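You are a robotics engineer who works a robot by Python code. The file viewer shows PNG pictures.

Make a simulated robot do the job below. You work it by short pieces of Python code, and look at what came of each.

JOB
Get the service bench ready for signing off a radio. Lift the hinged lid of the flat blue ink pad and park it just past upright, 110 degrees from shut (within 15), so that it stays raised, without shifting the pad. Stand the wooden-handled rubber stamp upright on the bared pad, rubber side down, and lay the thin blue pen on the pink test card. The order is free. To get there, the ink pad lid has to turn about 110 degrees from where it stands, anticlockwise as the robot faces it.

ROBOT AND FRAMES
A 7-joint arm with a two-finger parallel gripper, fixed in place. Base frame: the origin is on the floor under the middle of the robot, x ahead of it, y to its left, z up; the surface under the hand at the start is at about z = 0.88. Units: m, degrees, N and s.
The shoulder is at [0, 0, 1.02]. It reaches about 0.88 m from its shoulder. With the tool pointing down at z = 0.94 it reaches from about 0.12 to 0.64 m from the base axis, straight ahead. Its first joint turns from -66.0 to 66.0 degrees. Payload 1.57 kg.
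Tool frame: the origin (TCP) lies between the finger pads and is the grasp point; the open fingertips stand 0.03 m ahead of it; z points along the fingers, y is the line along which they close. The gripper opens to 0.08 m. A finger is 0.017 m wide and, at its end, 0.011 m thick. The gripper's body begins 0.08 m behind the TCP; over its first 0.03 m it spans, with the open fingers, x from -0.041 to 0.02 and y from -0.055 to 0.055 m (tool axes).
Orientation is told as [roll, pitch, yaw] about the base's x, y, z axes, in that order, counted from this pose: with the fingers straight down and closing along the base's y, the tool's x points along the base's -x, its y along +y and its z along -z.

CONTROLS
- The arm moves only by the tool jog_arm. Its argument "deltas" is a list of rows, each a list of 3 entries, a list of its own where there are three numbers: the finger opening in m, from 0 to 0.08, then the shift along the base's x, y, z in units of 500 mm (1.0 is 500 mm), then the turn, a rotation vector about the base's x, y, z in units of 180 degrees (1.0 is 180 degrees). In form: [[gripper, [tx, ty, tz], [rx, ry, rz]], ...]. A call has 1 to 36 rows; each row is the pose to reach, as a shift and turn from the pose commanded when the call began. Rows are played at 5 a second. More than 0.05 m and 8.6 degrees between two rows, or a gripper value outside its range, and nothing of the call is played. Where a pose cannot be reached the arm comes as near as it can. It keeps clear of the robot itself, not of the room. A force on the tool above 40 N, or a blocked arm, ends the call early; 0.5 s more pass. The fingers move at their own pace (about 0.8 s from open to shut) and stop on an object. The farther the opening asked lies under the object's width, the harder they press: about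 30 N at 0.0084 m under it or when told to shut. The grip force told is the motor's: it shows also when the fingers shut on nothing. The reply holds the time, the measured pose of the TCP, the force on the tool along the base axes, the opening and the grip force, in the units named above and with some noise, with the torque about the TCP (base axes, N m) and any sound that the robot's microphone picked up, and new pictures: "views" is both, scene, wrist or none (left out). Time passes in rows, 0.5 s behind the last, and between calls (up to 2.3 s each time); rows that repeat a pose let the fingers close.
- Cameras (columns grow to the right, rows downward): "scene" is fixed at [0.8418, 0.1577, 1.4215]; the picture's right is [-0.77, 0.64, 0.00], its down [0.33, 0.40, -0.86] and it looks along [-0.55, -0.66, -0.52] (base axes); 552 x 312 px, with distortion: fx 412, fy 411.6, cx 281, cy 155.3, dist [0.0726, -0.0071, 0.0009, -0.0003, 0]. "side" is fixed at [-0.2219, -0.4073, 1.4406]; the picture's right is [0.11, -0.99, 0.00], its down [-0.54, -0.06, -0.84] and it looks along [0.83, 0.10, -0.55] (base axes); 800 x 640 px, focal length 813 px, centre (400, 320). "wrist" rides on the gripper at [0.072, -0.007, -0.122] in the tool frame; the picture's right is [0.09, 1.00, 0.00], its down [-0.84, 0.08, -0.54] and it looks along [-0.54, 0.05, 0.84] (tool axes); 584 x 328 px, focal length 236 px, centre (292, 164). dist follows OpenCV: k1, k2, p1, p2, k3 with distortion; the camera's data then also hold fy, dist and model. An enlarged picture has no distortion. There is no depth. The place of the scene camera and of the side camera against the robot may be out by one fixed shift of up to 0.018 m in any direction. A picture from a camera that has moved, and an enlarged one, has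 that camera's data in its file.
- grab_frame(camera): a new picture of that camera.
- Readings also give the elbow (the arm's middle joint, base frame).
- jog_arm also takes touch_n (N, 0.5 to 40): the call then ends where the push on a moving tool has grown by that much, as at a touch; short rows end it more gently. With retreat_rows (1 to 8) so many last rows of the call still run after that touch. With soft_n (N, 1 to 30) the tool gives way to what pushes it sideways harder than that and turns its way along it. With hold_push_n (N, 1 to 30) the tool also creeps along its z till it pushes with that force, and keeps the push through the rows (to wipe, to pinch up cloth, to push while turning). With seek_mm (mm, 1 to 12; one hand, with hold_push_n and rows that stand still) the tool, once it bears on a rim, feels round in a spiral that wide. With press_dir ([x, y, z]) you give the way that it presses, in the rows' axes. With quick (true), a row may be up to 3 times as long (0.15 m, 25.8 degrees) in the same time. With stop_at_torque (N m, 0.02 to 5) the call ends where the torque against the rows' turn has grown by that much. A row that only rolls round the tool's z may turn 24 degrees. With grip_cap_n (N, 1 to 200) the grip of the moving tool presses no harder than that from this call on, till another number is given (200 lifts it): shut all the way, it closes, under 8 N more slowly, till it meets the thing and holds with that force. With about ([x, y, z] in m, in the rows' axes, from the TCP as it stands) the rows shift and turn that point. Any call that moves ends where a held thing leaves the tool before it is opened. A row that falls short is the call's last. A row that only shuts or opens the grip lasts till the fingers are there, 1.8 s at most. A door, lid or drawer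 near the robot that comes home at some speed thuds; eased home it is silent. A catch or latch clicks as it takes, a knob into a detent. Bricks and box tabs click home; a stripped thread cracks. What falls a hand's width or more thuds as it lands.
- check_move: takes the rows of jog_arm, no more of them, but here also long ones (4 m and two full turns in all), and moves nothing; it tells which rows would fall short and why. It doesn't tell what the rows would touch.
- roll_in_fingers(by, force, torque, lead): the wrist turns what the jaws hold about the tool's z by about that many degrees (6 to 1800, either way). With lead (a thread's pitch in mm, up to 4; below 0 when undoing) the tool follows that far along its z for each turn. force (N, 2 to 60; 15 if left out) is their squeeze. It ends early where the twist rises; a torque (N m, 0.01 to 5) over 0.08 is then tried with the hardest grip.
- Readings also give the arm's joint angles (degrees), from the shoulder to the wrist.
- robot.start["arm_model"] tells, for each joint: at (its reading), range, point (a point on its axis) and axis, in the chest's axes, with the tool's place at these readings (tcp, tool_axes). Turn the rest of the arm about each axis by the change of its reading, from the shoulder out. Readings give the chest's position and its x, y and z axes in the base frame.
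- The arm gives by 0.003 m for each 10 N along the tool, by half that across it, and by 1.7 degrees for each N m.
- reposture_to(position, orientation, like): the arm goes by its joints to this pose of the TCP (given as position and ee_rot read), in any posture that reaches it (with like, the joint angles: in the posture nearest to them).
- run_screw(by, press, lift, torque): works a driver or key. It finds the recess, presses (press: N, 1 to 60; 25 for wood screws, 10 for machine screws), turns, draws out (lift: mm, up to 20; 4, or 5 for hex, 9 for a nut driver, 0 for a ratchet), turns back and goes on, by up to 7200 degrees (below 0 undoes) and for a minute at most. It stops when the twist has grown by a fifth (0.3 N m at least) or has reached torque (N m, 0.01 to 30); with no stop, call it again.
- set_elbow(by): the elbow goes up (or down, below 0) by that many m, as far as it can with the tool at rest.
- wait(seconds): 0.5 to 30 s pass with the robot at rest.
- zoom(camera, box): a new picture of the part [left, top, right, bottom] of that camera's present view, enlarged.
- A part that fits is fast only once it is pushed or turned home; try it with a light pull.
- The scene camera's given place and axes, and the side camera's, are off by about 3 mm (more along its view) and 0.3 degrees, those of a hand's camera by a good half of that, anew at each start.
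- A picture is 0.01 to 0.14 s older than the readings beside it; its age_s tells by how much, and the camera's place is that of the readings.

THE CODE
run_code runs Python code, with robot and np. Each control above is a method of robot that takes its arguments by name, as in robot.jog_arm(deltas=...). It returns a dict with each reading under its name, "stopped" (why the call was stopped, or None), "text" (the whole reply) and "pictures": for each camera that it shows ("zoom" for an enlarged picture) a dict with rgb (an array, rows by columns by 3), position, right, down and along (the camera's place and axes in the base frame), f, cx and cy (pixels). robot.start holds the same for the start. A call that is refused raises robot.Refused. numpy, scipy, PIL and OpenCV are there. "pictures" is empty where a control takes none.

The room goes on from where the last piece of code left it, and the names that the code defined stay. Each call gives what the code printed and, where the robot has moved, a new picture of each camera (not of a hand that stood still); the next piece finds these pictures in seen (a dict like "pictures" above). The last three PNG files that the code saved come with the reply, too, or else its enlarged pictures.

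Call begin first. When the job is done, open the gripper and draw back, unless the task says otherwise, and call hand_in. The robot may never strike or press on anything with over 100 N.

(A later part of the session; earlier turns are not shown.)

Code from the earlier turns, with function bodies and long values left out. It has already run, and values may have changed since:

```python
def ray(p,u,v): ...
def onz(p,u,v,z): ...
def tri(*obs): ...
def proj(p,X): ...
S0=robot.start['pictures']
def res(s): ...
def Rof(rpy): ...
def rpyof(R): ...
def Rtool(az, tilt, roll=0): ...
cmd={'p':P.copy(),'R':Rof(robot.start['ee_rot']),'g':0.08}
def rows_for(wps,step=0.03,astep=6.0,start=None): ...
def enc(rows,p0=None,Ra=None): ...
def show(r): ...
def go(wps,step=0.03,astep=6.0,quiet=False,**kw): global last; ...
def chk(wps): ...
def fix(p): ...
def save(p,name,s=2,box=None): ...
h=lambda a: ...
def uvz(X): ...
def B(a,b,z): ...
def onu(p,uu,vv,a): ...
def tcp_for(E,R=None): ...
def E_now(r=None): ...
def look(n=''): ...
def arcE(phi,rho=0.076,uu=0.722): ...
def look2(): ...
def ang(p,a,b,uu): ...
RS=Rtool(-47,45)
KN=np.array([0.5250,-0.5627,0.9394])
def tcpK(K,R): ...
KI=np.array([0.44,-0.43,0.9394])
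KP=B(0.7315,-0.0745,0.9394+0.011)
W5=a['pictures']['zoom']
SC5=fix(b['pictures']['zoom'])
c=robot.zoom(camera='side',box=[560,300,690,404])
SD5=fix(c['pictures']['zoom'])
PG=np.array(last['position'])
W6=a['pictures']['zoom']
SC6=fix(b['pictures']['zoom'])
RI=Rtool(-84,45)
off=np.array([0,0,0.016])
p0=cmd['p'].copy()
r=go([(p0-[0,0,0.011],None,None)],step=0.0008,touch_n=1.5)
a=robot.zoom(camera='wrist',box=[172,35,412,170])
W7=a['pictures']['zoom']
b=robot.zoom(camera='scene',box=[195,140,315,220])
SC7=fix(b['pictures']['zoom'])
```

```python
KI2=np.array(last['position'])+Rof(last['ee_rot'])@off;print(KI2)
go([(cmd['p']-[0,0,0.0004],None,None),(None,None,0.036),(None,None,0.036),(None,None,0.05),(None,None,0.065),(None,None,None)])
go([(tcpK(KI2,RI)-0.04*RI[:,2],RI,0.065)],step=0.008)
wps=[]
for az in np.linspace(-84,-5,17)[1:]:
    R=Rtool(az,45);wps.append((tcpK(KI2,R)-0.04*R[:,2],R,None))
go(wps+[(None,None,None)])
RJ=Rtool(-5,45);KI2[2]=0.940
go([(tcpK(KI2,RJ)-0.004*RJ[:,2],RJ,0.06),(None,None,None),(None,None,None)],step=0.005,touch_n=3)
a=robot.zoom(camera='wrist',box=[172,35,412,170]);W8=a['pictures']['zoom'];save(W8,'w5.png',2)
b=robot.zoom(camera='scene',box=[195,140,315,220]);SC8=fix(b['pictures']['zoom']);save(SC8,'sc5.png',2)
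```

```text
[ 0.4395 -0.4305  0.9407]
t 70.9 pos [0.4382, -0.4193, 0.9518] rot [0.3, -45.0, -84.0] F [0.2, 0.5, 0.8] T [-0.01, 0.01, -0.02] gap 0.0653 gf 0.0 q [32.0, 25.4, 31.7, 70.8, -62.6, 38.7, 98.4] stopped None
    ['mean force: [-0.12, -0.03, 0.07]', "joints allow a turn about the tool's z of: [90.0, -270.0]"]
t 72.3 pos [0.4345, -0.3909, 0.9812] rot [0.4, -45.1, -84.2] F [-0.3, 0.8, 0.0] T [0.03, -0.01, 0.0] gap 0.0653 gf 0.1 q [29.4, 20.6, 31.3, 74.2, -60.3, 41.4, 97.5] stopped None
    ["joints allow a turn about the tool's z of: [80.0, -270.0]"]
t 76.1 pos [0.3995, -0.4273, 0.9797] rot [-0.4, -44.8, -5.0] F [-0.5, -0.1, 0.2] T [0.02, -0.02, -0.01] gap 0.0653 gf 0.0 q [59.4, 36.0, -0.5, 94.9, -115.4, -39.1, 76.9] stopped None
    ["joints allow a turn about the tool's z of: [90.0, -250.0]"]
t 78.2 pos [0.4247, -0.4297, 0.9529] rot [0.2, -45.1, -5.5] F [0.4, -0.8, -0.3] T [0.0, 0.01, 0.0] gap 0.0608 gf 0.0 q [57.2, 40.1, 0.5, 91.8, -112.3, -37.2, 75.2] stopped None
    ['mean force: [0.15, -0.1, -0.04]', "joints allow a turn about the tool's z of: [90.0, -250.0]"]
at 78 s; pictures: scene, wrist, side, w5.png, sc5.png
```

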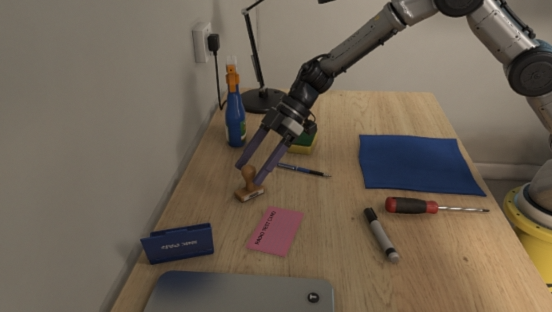

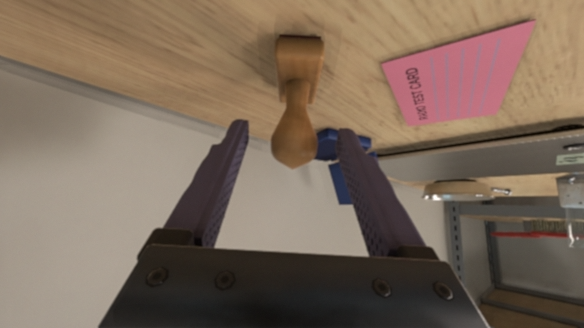

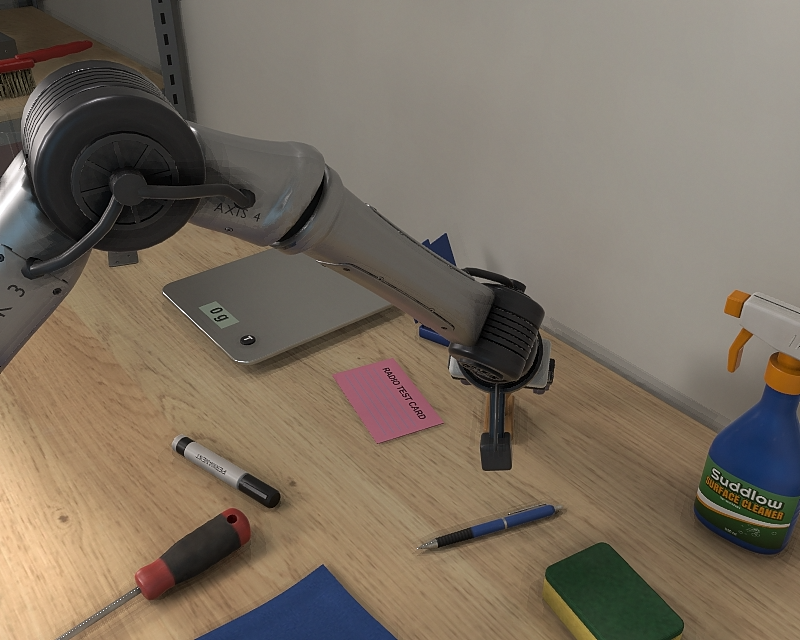

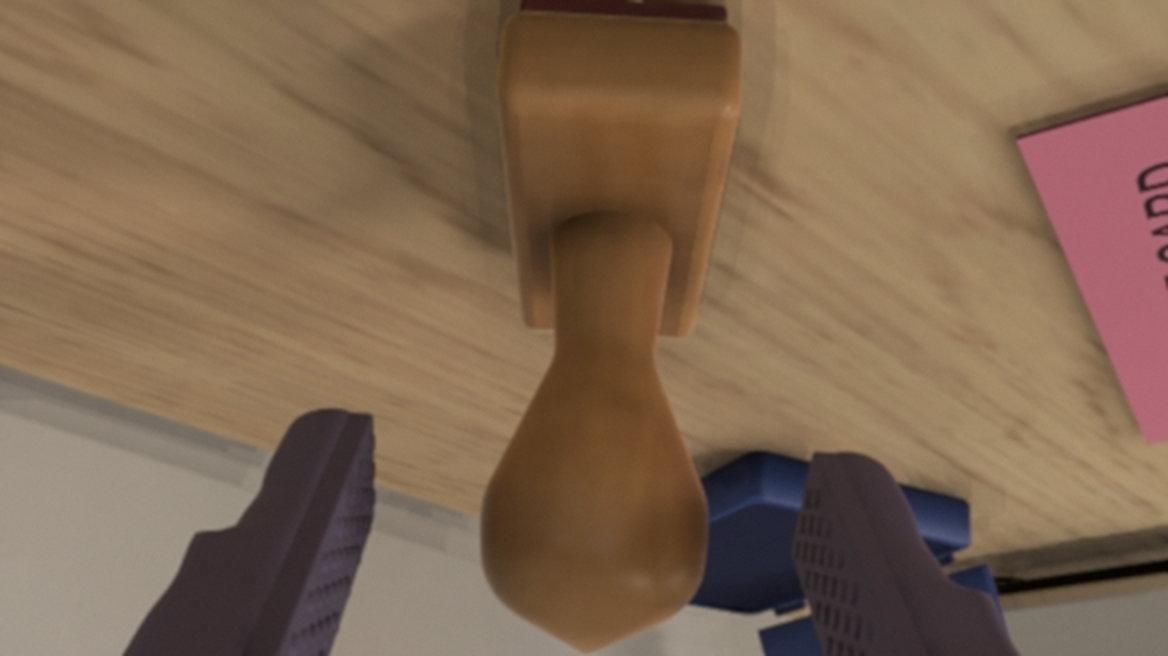

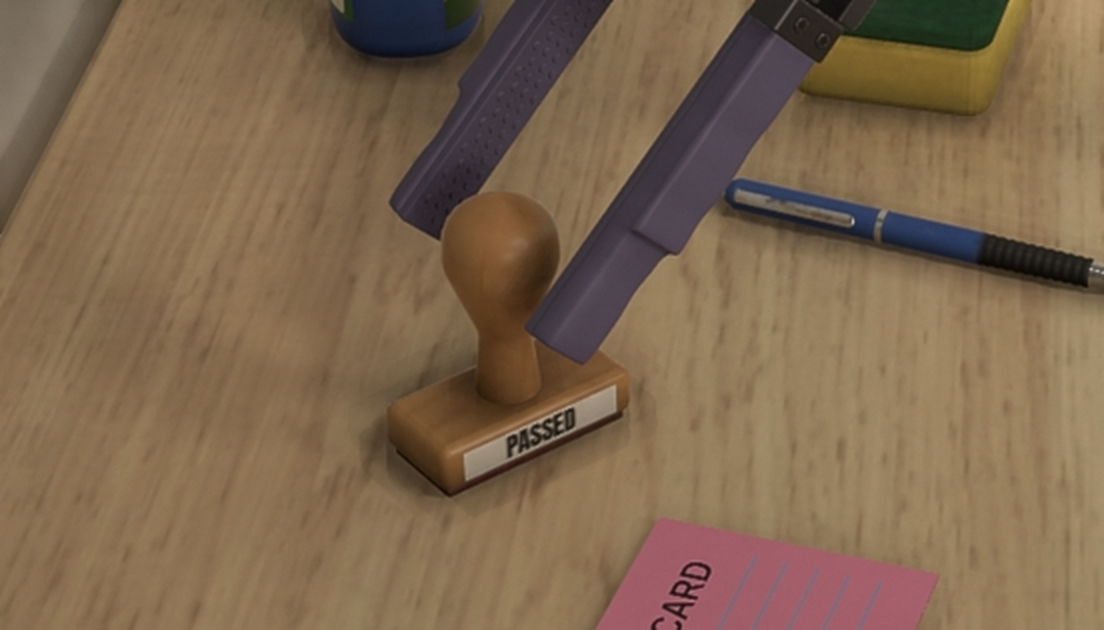

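```python
go([(tcpK(KI2,RJ)-0.001*RJ[:,2],RJ,0.045),(None,None,None)],step=0.003)
go([(None,None,0.0)]+[(None,None,None)]*5,grip_cap_n=14)
PG2=np.array(last['position']);RG2=Rof(last['ee_rot'])
go([(cmd['p']+[0,0,0.01],None,None)],step=0.003)
go([(cmd['p']+[0,0,0.04],None,None),(None,None,None)],step=0.01)
RP=Rtool(-30,45)
def chk2(wps,step=0.03,astep=6):
    rows=rows_for(wps,step,astep);r=robot.check_move(deltas=enc(rows[:36]));print(len(rows),r['text'])
chk2([(tcpK(KP+[0,0,0.04],RP),RP,None),(tcpK(KP,RP),RP,None)])
Rm_=Rtool(-44,45)
chk2([(tcpK(KI2+[0,0,0.05],Rm_),Rm_,None),(tcpK(B(0.70,-0.13,0.99),Rtool(-37,45)),Rtool(-37,45),None),(tcpK(KP+[0,0,0.04],RP),RP,None),(tcpK(KP,RP),RP,None)])
a=robot.zoom(camera='wrist',box=[172,15,412,150]);W9=a['pictures']['zoom'];save(W9,'w5.png',2)
```

```text
t 79.1 pos [0.4268, -0.4302, 0.9494] rot [0.2, -45.1, -5.2] F [-0.8, 0.0, 0.3] T [-0.03, -0.04, -0.01] gap 0.0463 gf 0.4 q [56.9, 40.4, 0.6, 91.5, -112.0, -36.9, 75.0] stopped None
    ["joints allow a turn about the tool's z of: [90.0, -250.0]"]
t 81.2 pos [0.4268, -0.4301, 0.9494] rot [0.2, -45.1, -5.2] F [0.8, -0.2, -0.4] T [-0.02, 0.02, 0.02] gap 0.0304 gf 11.5 q [56.9, 40.4, 0.6, 91.5, -112.0, -36.9, 75.0] stopped None
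    ['mean force: [0.0, 0.17, -0.02]', "joints allow a turn about the tool's z of: [90.0, -250.0]"]
t 82.4 pos [0.4281, -0.4289, 0.9612] rot [0.2, -45.1, -5.2] F [0.0, -0.5, -0.8] T [0.01, 0.03, 0.01] gap 0.0304 gf 12.0 q [56.8, 39.7, -0.1, 91.3, -113.9, -37.5, 77.5] stopped None
    ["joints allow a turn about the tool's z of: [90.0, -250.0]"]
t 83.6 pos [0.428, -0.4279, 1.0019] rot [0.1, -45.0, -5.2] F [0.3, 0.3, -1.8] T [-0.02, 0.02, -0.01] gap 0.0304 gf 11.9 q [56.7, 37.5, -2.5, 89.9, -120.6, -40.2, 86.1] stopped None
    ["joints allow a turn about the tool's z of: [80.0, -260.0]"]
9 would fall short: row 7, 8, 9 (row 7: joint 5 at its end (1 is at the shoulder); short by 0.019 m and 3.0 degrees; another posture of the arm reaches the last pose)
17 would fall short: row 8, 9, 10, 11, 12, 13, 14, 15, 16, 17 (row 8: joint 5 at its end (1 is at the shoulder); short by 0.014 m and 0.0 degrees; another posture of the arm reaches the last pose)
at 84 s; pictures: scene, wrist, side, w5.png
```

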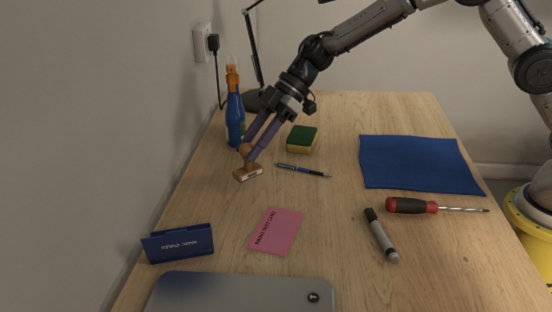

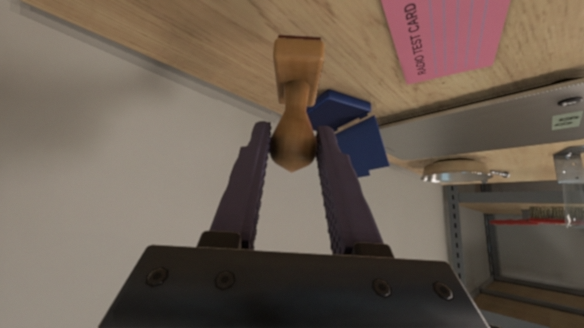

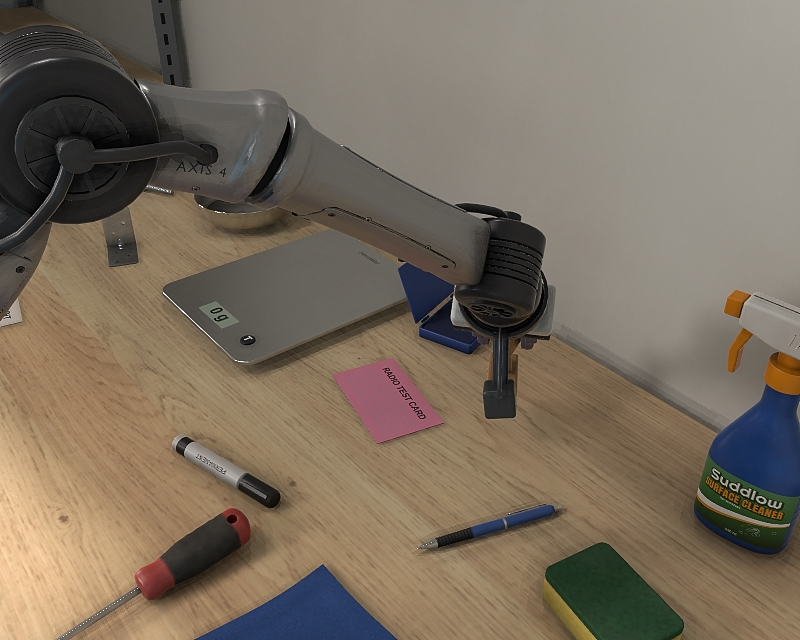

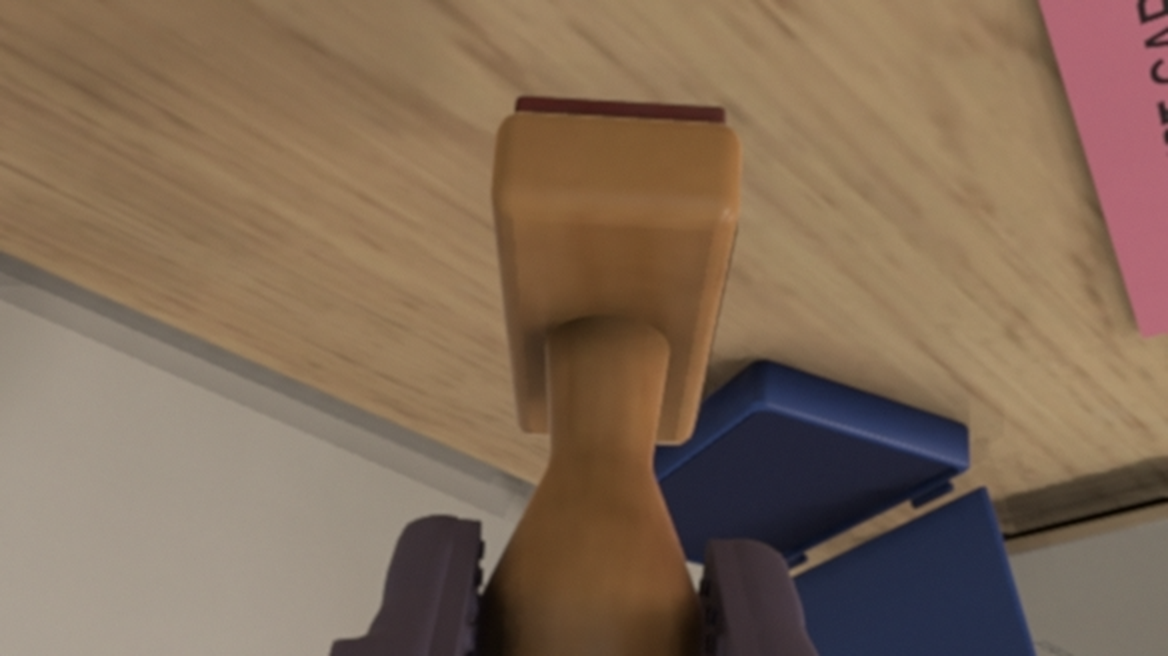

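```python
def wp(K,az,t):
    R=Rtool(az,t);return (tcpK(K,R),R,None)
K1=np.array([0.45,-0.36,1.0])
for t in (52,58):
    chk2([wp(K1,-10,t),wp(K1,-38.7,t),wp(K1,-38.7,42),wp(B(0.70,-0.09,0.995),-33,45),wp(KP+[0,0,0.04],-30,45),wp(KP,-30,45)],step=0.03,astep=4)
```

```text
23 every row is in reach
25 every row is in reach
at 84 s; pictures: scene, wrist, side
```

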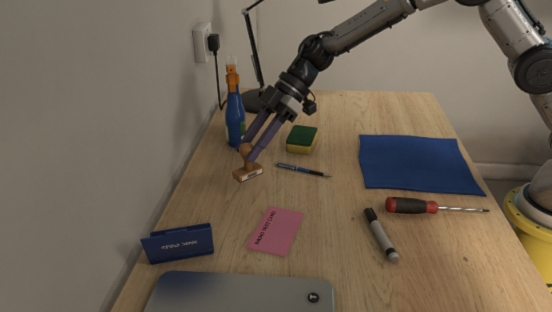

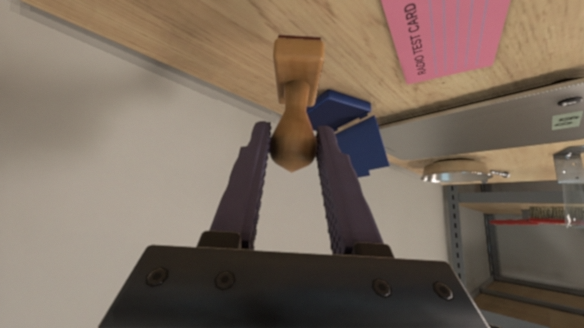

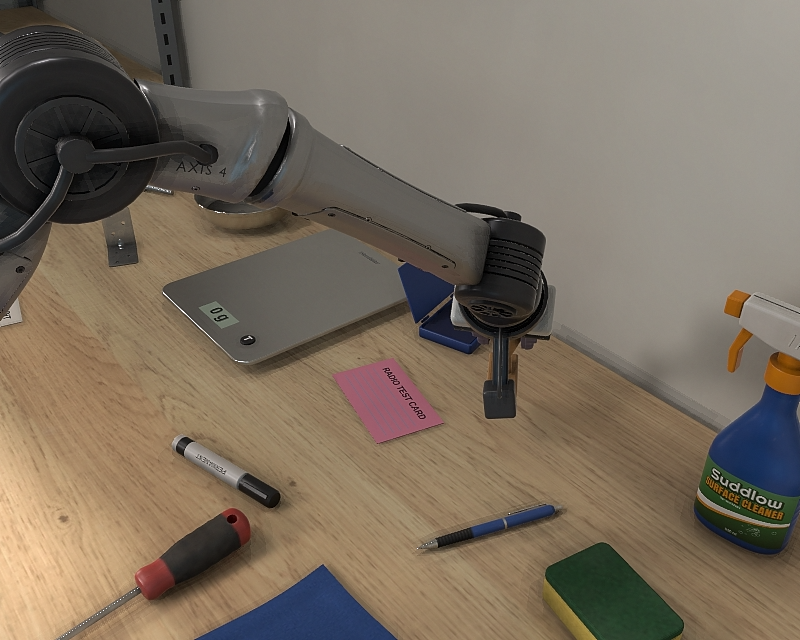

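```python
go([wp(K1,-10,56),wp(K1,-38.7,56)],step=0.015,astep=3)
go([wp(K1,-38.7,45),wp([0.53,-0.40,1.0],-37,45),(None,None,None)],step=0.015,astep=3)
chk2([wp(B(0.70,-0.085,0.995),-33,45),wp(KP+[0,0,0.03],-30,45),wp(KP,-30,45)],step=0.015,astep=3)
```

```text
t 87.1 pos [0.4396, -0.3511, 1.0081] rot [0.0, -55.9, -38.5] F [0.7, -0.6, -1.0] T [0.02, -0.02, -0.01] gap 0.0296 gf 14.2 q [38.7, 15.6, 16.7, 108.3, -0.3, -16.6, 0.2] stopped None
    ["joints allow a turn about the tool's z of: [170.0, -170.0]"]
t 89.5 pos [0.5211, -0.392, 1.01] rot [0.0, -45.2, -37.3] F [-1.3, 0.0, 0.2] T [-0.02, -0.05, -0.02] gap 0.0296 gf 13.7 q [36.9, 32.0, 7.0, 84.6, -1.0, 11.3, 1.2] stopped None
    ["joints allow a turn about the tool's z of: [170.0, -170.0]"]
10 every row is in reach
at 90 s; pictures: scene, wrist, side
```

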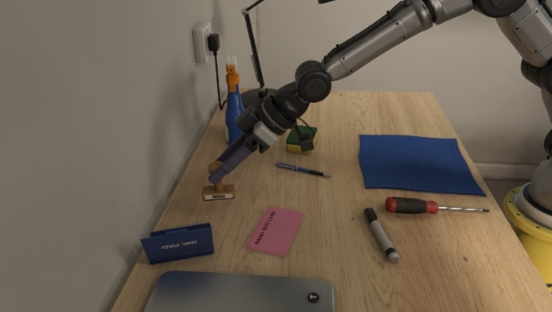

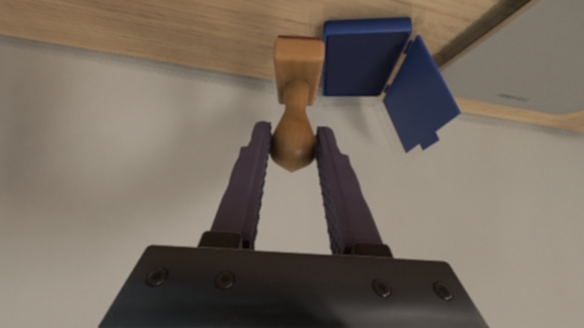

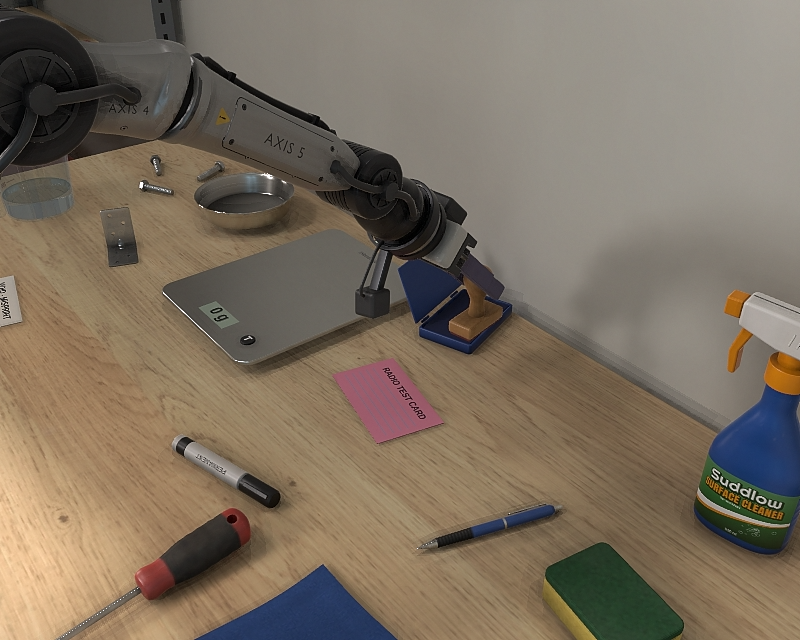

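```python
KP=B(0.7315,-0.0755,0.9394+0.011)
go([wp(B(0.70,-0.085,0.995),-33,45),wp(KP+[0,0,0.03],-30,45)],step=0.012,astep=3)
go([wp(KP+[0,0,0.010],-30,45),(None,None,None),(None,None,None)],step=0.005)
def look3():
    a=robot.zoom(camera='wrist',box=[192,0,472,158]);b=robot.zoom(camera='scene',box=[130,185,250,275]);c=robot.zoom(camera='side',box=[380,220,560,364])
    L=dict(w=a['pictures']['zoom'],sc=fix(b['pictures']['zoom']),sd=fix(c['pictures']['zoom']))
    save(L['w'],'lw.png',2);save(L['sc'],'lsc.png',2);save(L['sd'],'lsd.png',1)
    return L
L=look3()
```

```text
t 91.7 pos [0.6131, -0.3828, 0.9901] rot [-0.2, -45.2, -30.0] F [0.2, 0.5, -0.4] T [0.01, 0.0, 0.01] gap 0.0296 gf 13.9 q [32.3, 46.4, 3.0, 66.2, 4.3, 19.3, -5.7] stopped None
    ["joints allow a turn about the tool's z of: [180.0, -160.0]"]
t 93.0 pos [0.6144, -0.383, 0.9711] rot [-0.2, -45.2, -30.1] F [-0.2, 0.4, -0.7] T [0.0, -0.01, 0.01] gap 0.0296 gf 14.1 q [32.3, 47.1, 4.2, 66.8, 4.8, 16.8, -6.3] stopped None
    ['mean force: [-0.01, -0.29, -0.69]', "joints allow a turn about the tool's z of: [180.0, -160.0]"]
at 93 s; pictures: scene, wrist, side, lw.png, lsc.png, lsd.png
```

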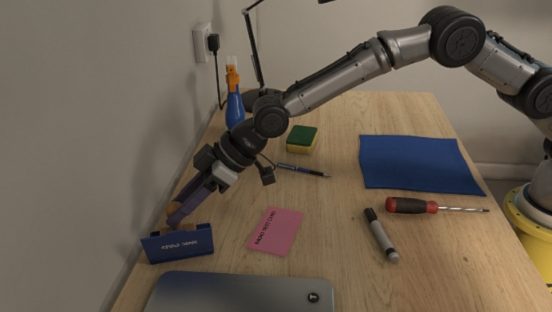

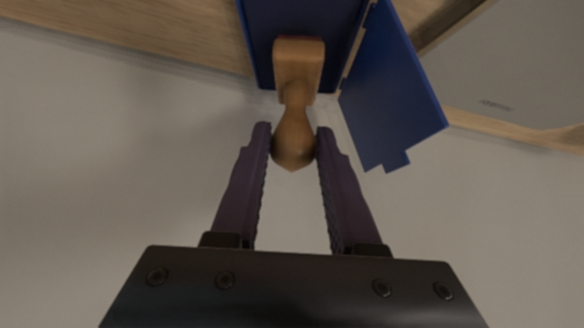

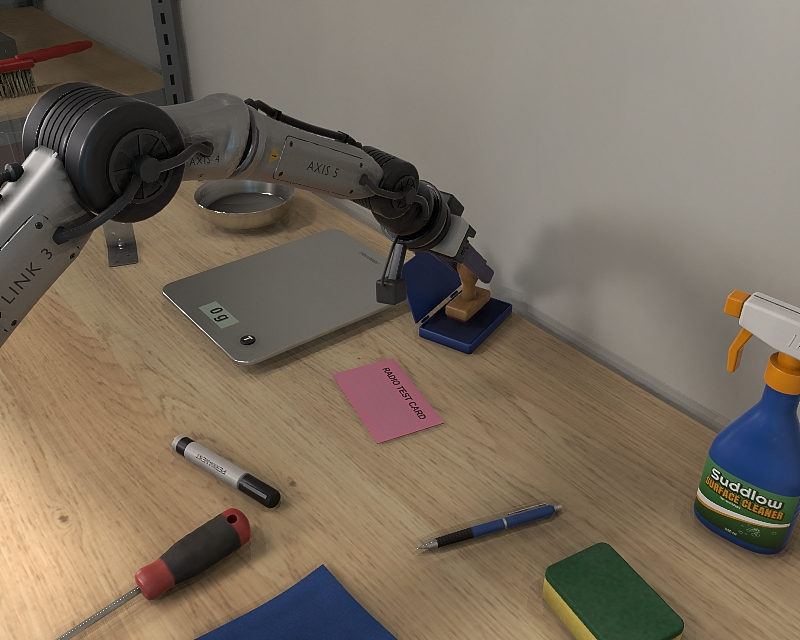

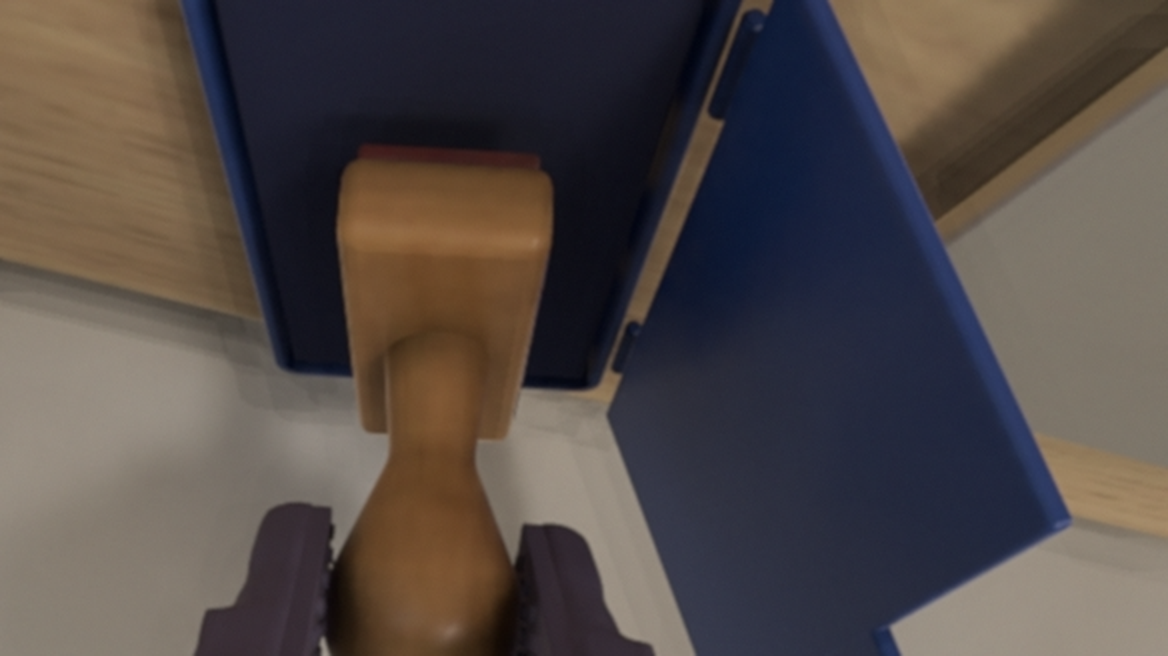

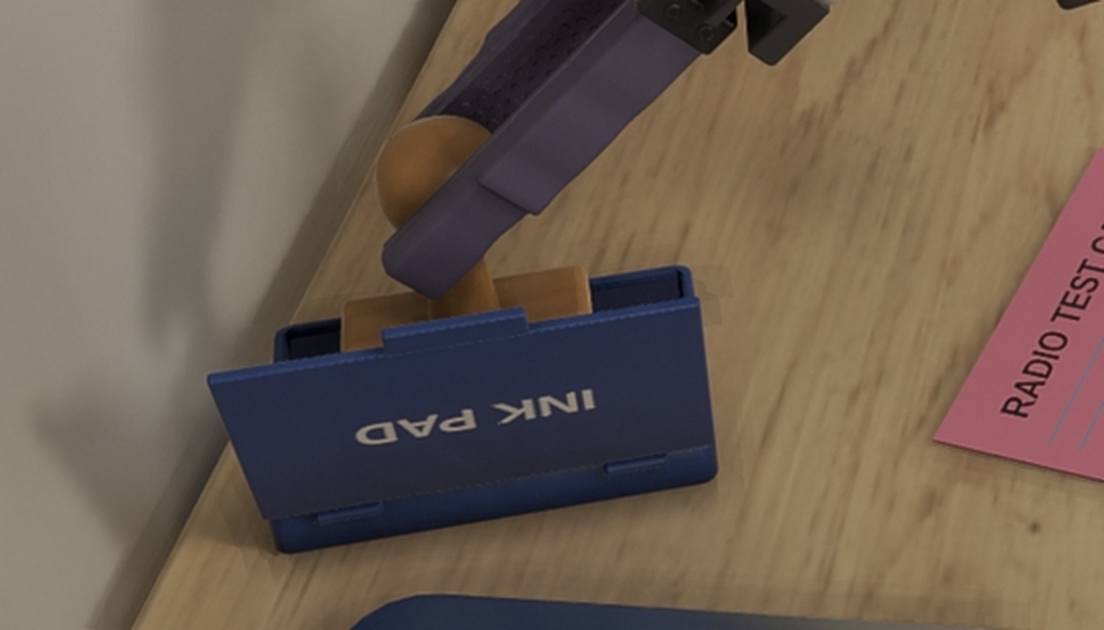

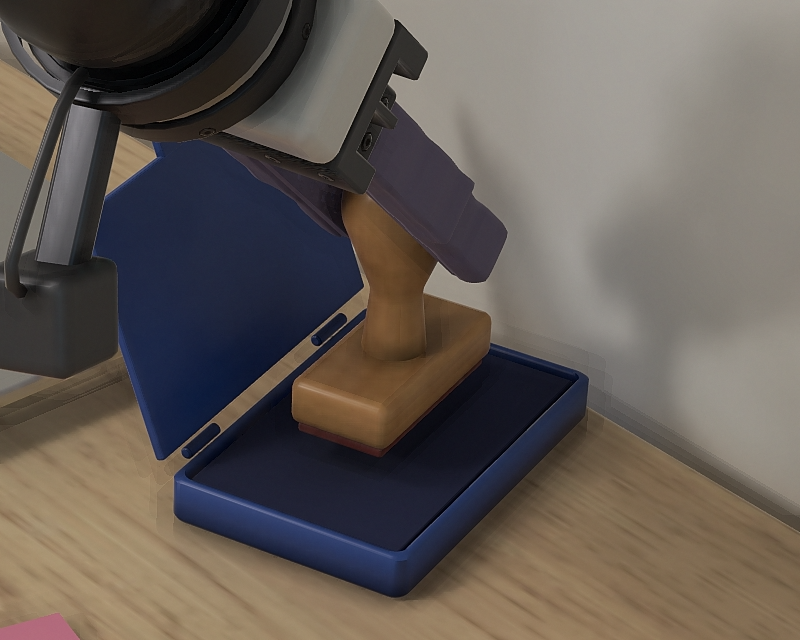

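```python
p0=cmd['p'].copy()
r=go([(p0-[0,0,0.015],None,None)],step=0.0007,touch_n=1.5)
cmd['R']=RP.copy();cmd['p']=np.array([p0[0],p0[1],r['position'][2]]);print('rise over bench',r['position'][2]-PG2[2])
show(robot.wait(seconds=0.6))
L=look3()
```

```text
t 96.3 pos [0.6151, -0.3822, 0.9631] rot [-0.1, -45.2, -30.1] F [0.8, 0.0, 0.7] T [0.04, 0.0, -0.01] gap 0.0296 gf 13.6 q [32.3, 47.4, 4.7, 67.1, 5.2, 15.6, -6.7] stopped stopped in row 14: the force on the tool changed by as much as was asked; the commanded pose now lies on the row's line, as far along as the tool got
    ["joints allow a turn about the tool's z of: [180.0, -160.0]", "stopped in row 14: the force on the tool changed by as much as was asked; the commanded pose now lies on the row's line, as far along as the tool got"]
!! short/stopped; target [ 0.6146 -0.3829  0.9567]
rise over bench 0.013699999999999934
t 96.9 pos [0.6151, -0.3821, 0.9631] rot [-0.2, -45.2, -30.1] F [0.1, 0.2, -0.1] T [0.03, 0.01, 0.01] gap 0.0296 gf 13.4 q [32.3, 47.4, 4.7, 67.1, 5.2, 15.6, -6.7] stopped None
    ['mean force: [-0.11, 0.04, -0.11]']
at 97 s; pictures: scene, wrist, side, lw.png, lsc.png, lsd.png
```

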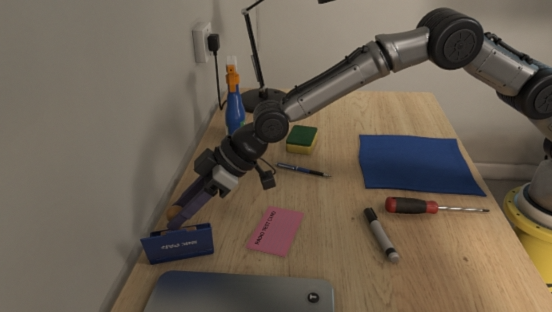

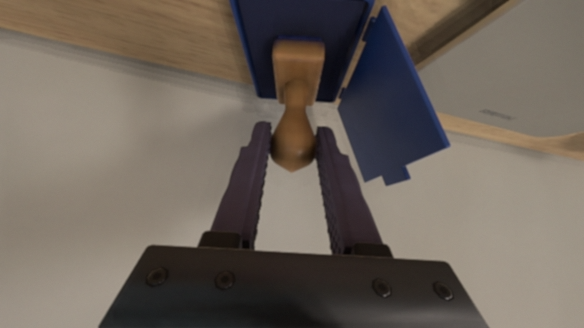

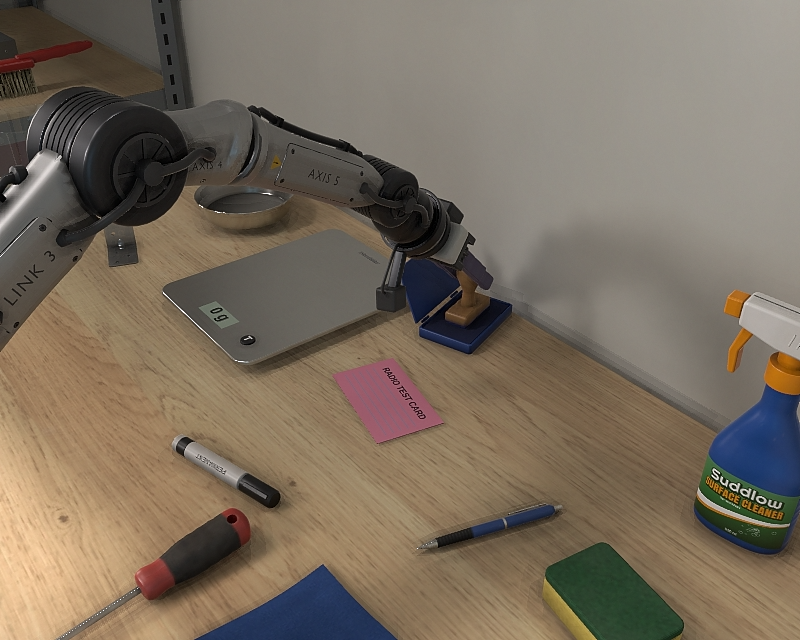

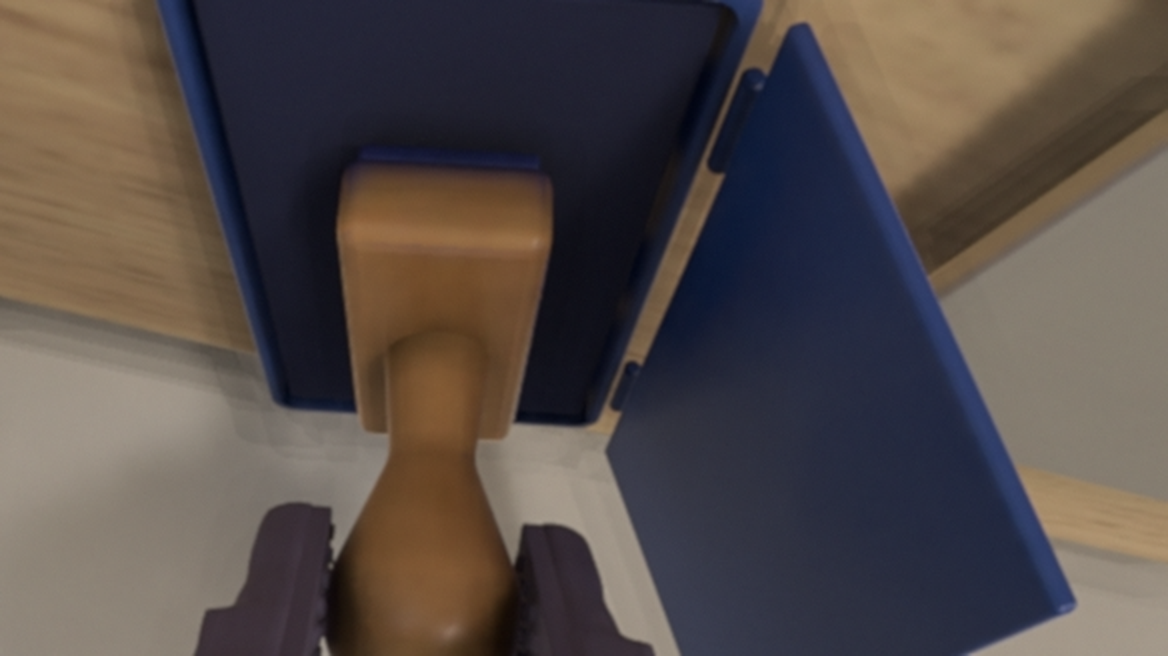

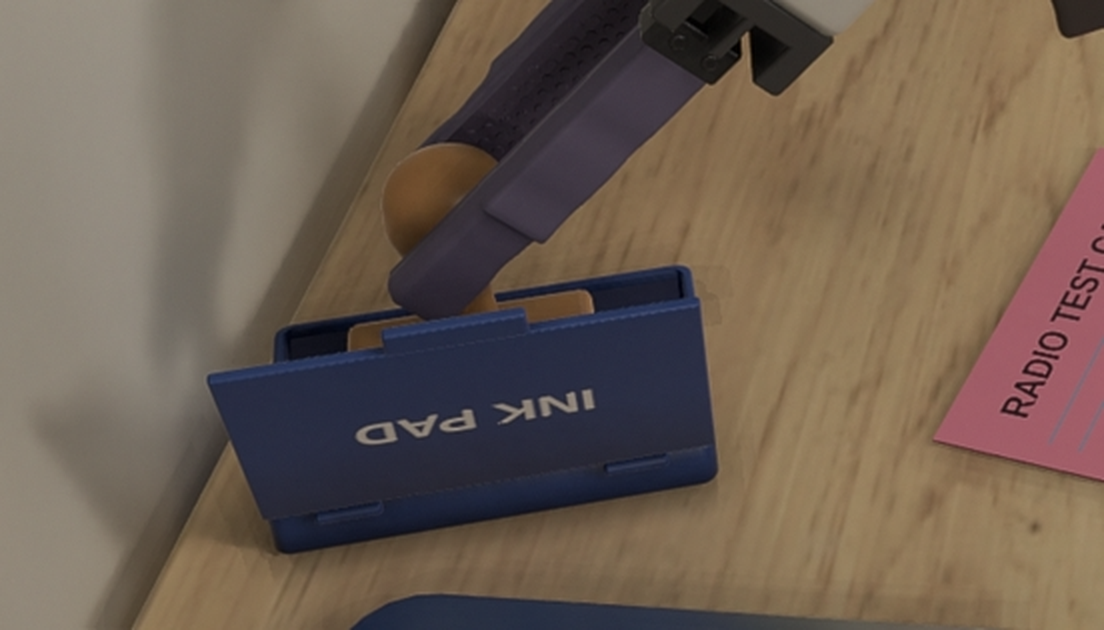

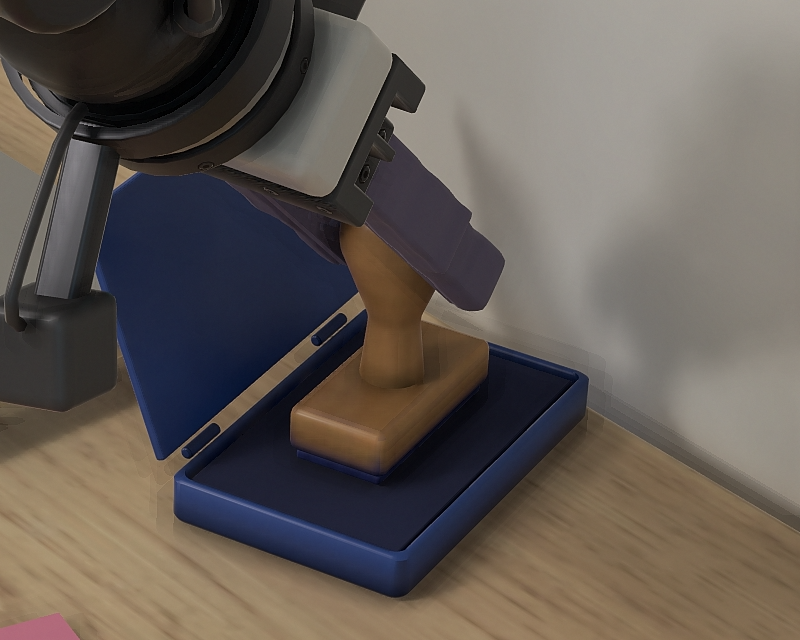

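```python
go([(cmd['p']-[0,0,0.0004],None,None),(None,None,0.036),(None,None,0.036),(None,None,0.046),(None,None,0.052),(None,None,None),(None,None,None)])
go([(cmd['p']-0.06*RP[:,2],RP,None)],step=0.007)
PEN=np.array([0.2935,-0.4246,0.885])
Rv=Rtool(-63.6,0)
wps=[([0.50,-0.35,1.04],Rtool(-35,35),0.05),([0.36,-0.39,1.04],Rtool(-50,5),0.05),(PEN+[0,0,0.10],Rv,0.05)]
chk2(wps,step=0.025,astep=5)
go(wps+[(None,None,None)]*2,step=0.025,astep=5)
w=robot.grab_frame(camera='wrist');W10=w['pictures']['wrist']
c=proj(W10,PEN);print(c)
a=robot.zoom(camera='wrist',box=[142,0,442,169]);W10z=a['pictures']['zoom'];save(W10z,'w5.png',2)
b=robot.zoom(camera='scene',box=[230,150,350,260]);SC10=fix(b['pictures']['zoom']);save(SC10,'sc5.png',2)
c=robot.zoom(camera='side',box=[380,220,560,364]);SD10=fix(c['pictures']['zoom']);save(SD10,'sd5.png',1)
```

```text
t 98.8 pos [0.6151, -0.3822, 0.963] rot [-0.2, -45.2, -30.1] F [-0.2, -0.2, 0.6] T [0.02, -0.04, -0.04] gap 0.0518 gf 0.0 q [32.3, 47.4, 4.7, 67.1, 5.2, 15.6, -6.7] stopped None
    ['mean force: [-0.09, -0.15, 0.18]', "joints allow a turn about the tool's z of: [180.0, -160.0]"]
t 101.1 pos [0.5781, -0.3629, 1.0033] rot [-0.2, -45.2, -30.1] F [0.2, 1.2, -0.6] T [0.03, -0.03, 0.01] gap 0.0518 gf 0.0 q [32.5, 37.2, 6.3, 76.7, 6.1, 14.7, -7.7] stopped None
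    ["joints allow a turn about the tool's z of: [180.0, -160.0]"]
15 every row is in reach
t 104.7 pos [0.2948, -0.4226, 0.9828] rot [0.0, 0.2, -63.7] F [0.1, -0.8, -0.2] T [-0.01, -0.03, -0.02] gap 0.0503 gf 0.2 q [55.2, 34.2, 3.9, 76.8, 0.0, 65.3, 8.4] stopped None
    ['mean force: [-0.22, 0.4, -0.62]', "joints allow a turn about the tool's z of: [160.0, -180.0]"]
[289.0249 103.7803]
at 105 s; pictures: scene, wrist, side, w5.png, sc5.png, sd5.png
```

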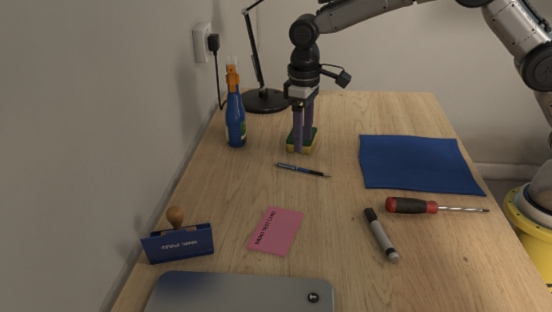

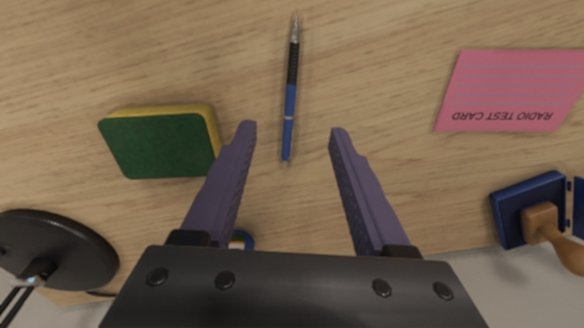

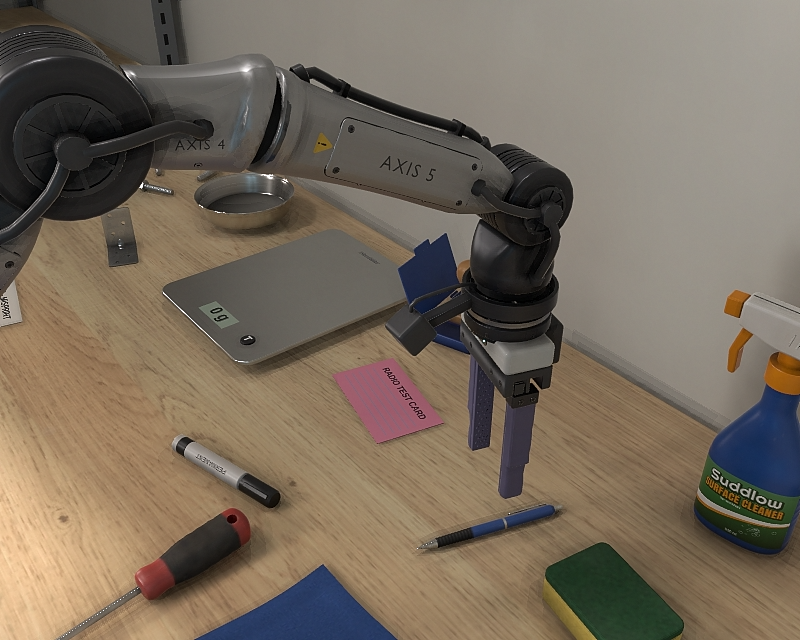

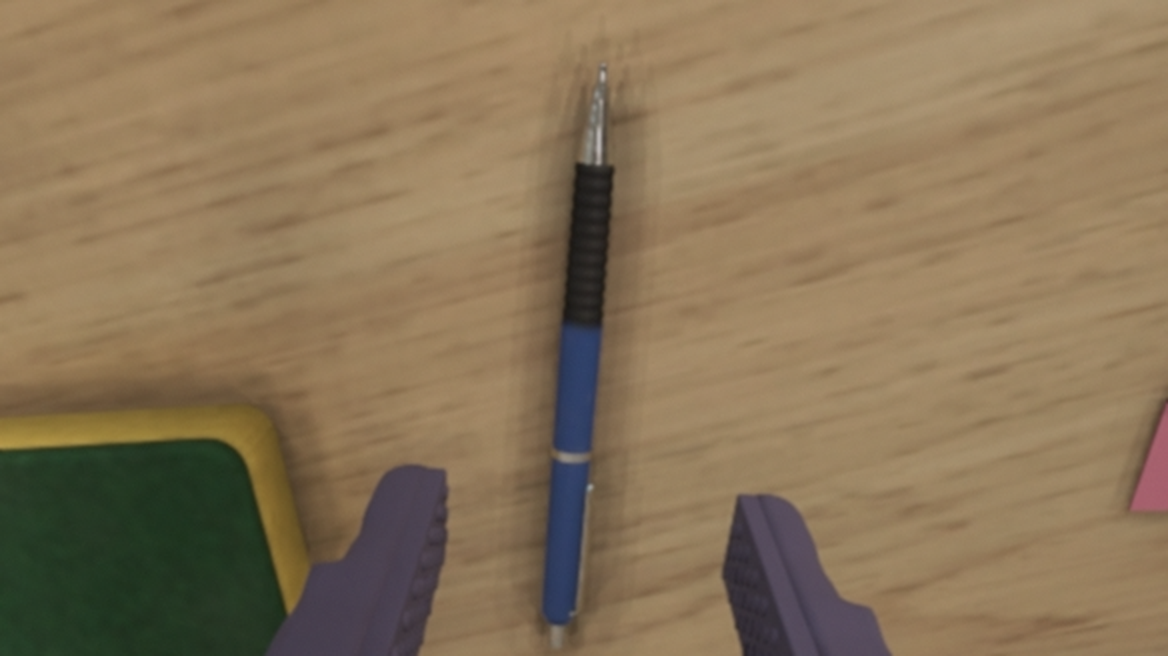

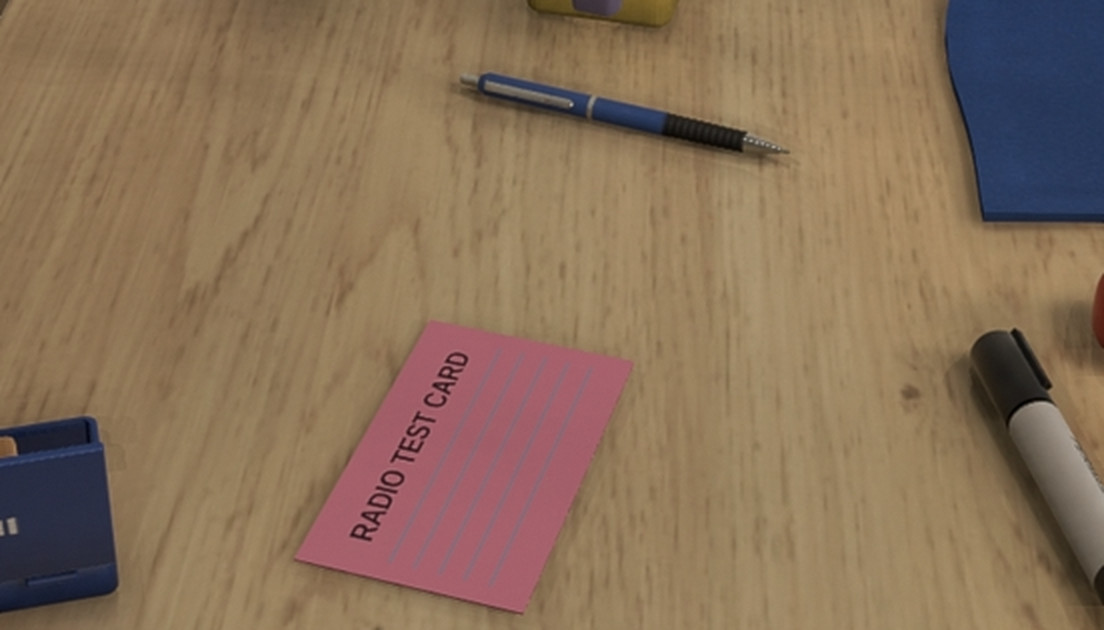

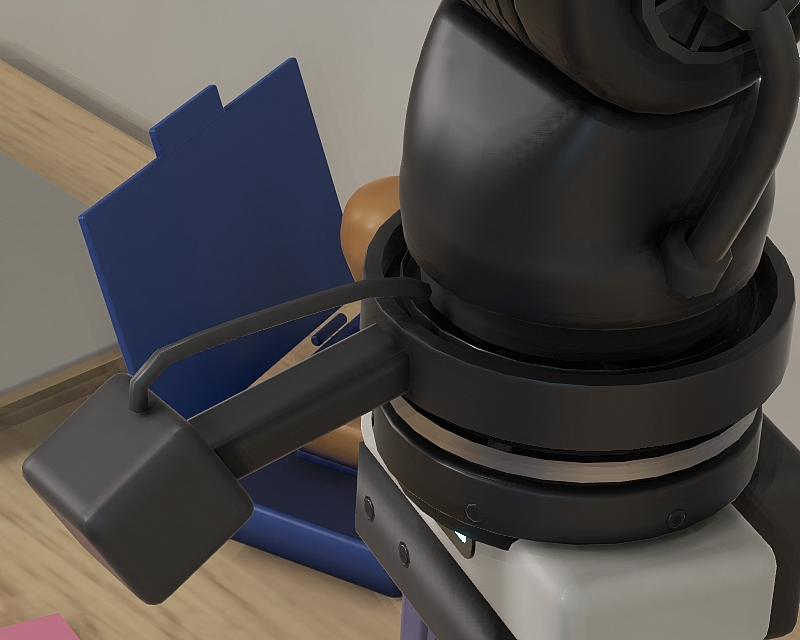

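```python
t1=tri((W10z,*h((603,64))),(SC10,*h((790,152))));t2=tri((W10z,*h((556,647))),(SC10,*h((461,79))));print(t1,t2)
a1=onz(W10z,*h((603,64)),0.885);a2=onz(W10z,*h((556,647)),0.885);print(a1,a2)
print('scene',onz(SC10,*h((790,152)),0.885),onz(SC10,*h((461,79)),0.885))
cs=np.array([onz(SC10,*h(q),0.8805) for q in [(430,321),(633,362),(523,612),(295,558)]]);print(cs,cs.mean(0))
cd=np.array([onz(fix(S0['side']),*q,0.8805) for q in [(444,422),(379,443),(333,374),(392,358)]]);print(cd,cd.mean(0))
print('wrist card',[onz(W10,*q,0.8805) for q in [(434,131),(461,49),(556,131)]])
PC_=(t1[0]+t2[0])/2;d=t2[0]-t1[0];azp=np.degrees(np.arctan2(d[1],d[0]));print(PC_,azp,np.linalg.norm(d))
Rv=Rtool(azp,0)
go([([PC_[0],PC_[1],0.93],Rv,0.032)],step=0.012)
go([([PC_[0],PC_[1],0.918],Rv,0.032),(None,None,None),(None,None,None)],step=0.004)
a=robot.zoom(camera='wrist',box=[142,0,442,200]);W11=a['pictures']['zoom'];save(W11,'w5.png',2)
c=robot.zoom(camera='side',box=[400,450,580,594]);save(c['pictures']['zoom'],'sd5.png',1)
```

```text
(array([ 0.2617, -0.3604,  0.8841]), array([0.0006, 0.0006])) (array([ 0.3266, -0.488 ,  0.8837]), array([0.0011, 0.0011]))
[ 0.2621 -0.3609  0.885 ] [ 0.3268 -0.4885  0.885 ]
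scene [ 0.2623 -0.3591  0.885 ] [ 0.328  -0.4848  0.885 ]
[[ 0.4351 -0.3713  0.8805]
 [ 0.3947 -0.3072  0.8805]
 [ 0.5029 -0.2402  0.8805]
 [ 0.543  -0.3045  0.8805]] [ 0.4689 -0.3058  0.8805]
[[ 0.4365 -0.3741  0.8805]
 [ 0.3966 -0.3113  0.8805]
 [ 0.505  -0.2442  0.8805]
 [ 0.5431 -0.3064  0.8805]] [ 0.4703 -0.309   0.8805]
wrist card [array([ 0.4377, -0.3714,  0.8805]), array([ 0.3957, -0.3065,  0.8805]), array([ 0.546 , -0.3047,  0.8805])]
[ 0.2941 -0.4242  0.8839] -63.05847864838678 0.14314186255239383
t 106.4 pos [0.2939, -0.424, 0.9305] rot [0.0, 0.2, -63.1] F [0.7, 0.5, -0.3] T [-0.01, 0.01, -0.01] gap 0.0317 gf 0.0 q [55.2, 36.1, 7.4, 79.2, 0.0, 57.5, 7.8] stopped None
    ["joints allow a turn about the tool's z of: [160.0, -180.0]"]
t 107.4 pos [0.2939, -0.4232, 0.9181] rot [0.0, 0.2, -63.1] F [0.3, 0.6, 0.0] T [0.02, 0.02, 0.01] gap 0.0317 gf 0.1 q [55.2, 36.6, 8.1, 79.6, 0.0, 55.9, 7.8] stopped None
    ['mean force: [-0.07, 0.13, -0.03]', "joints allow a turn about the tool's z of: [160.0, -180.0]"]
at 107 s; pictures: scene, wrist, side, w5.png, sd5.png
```

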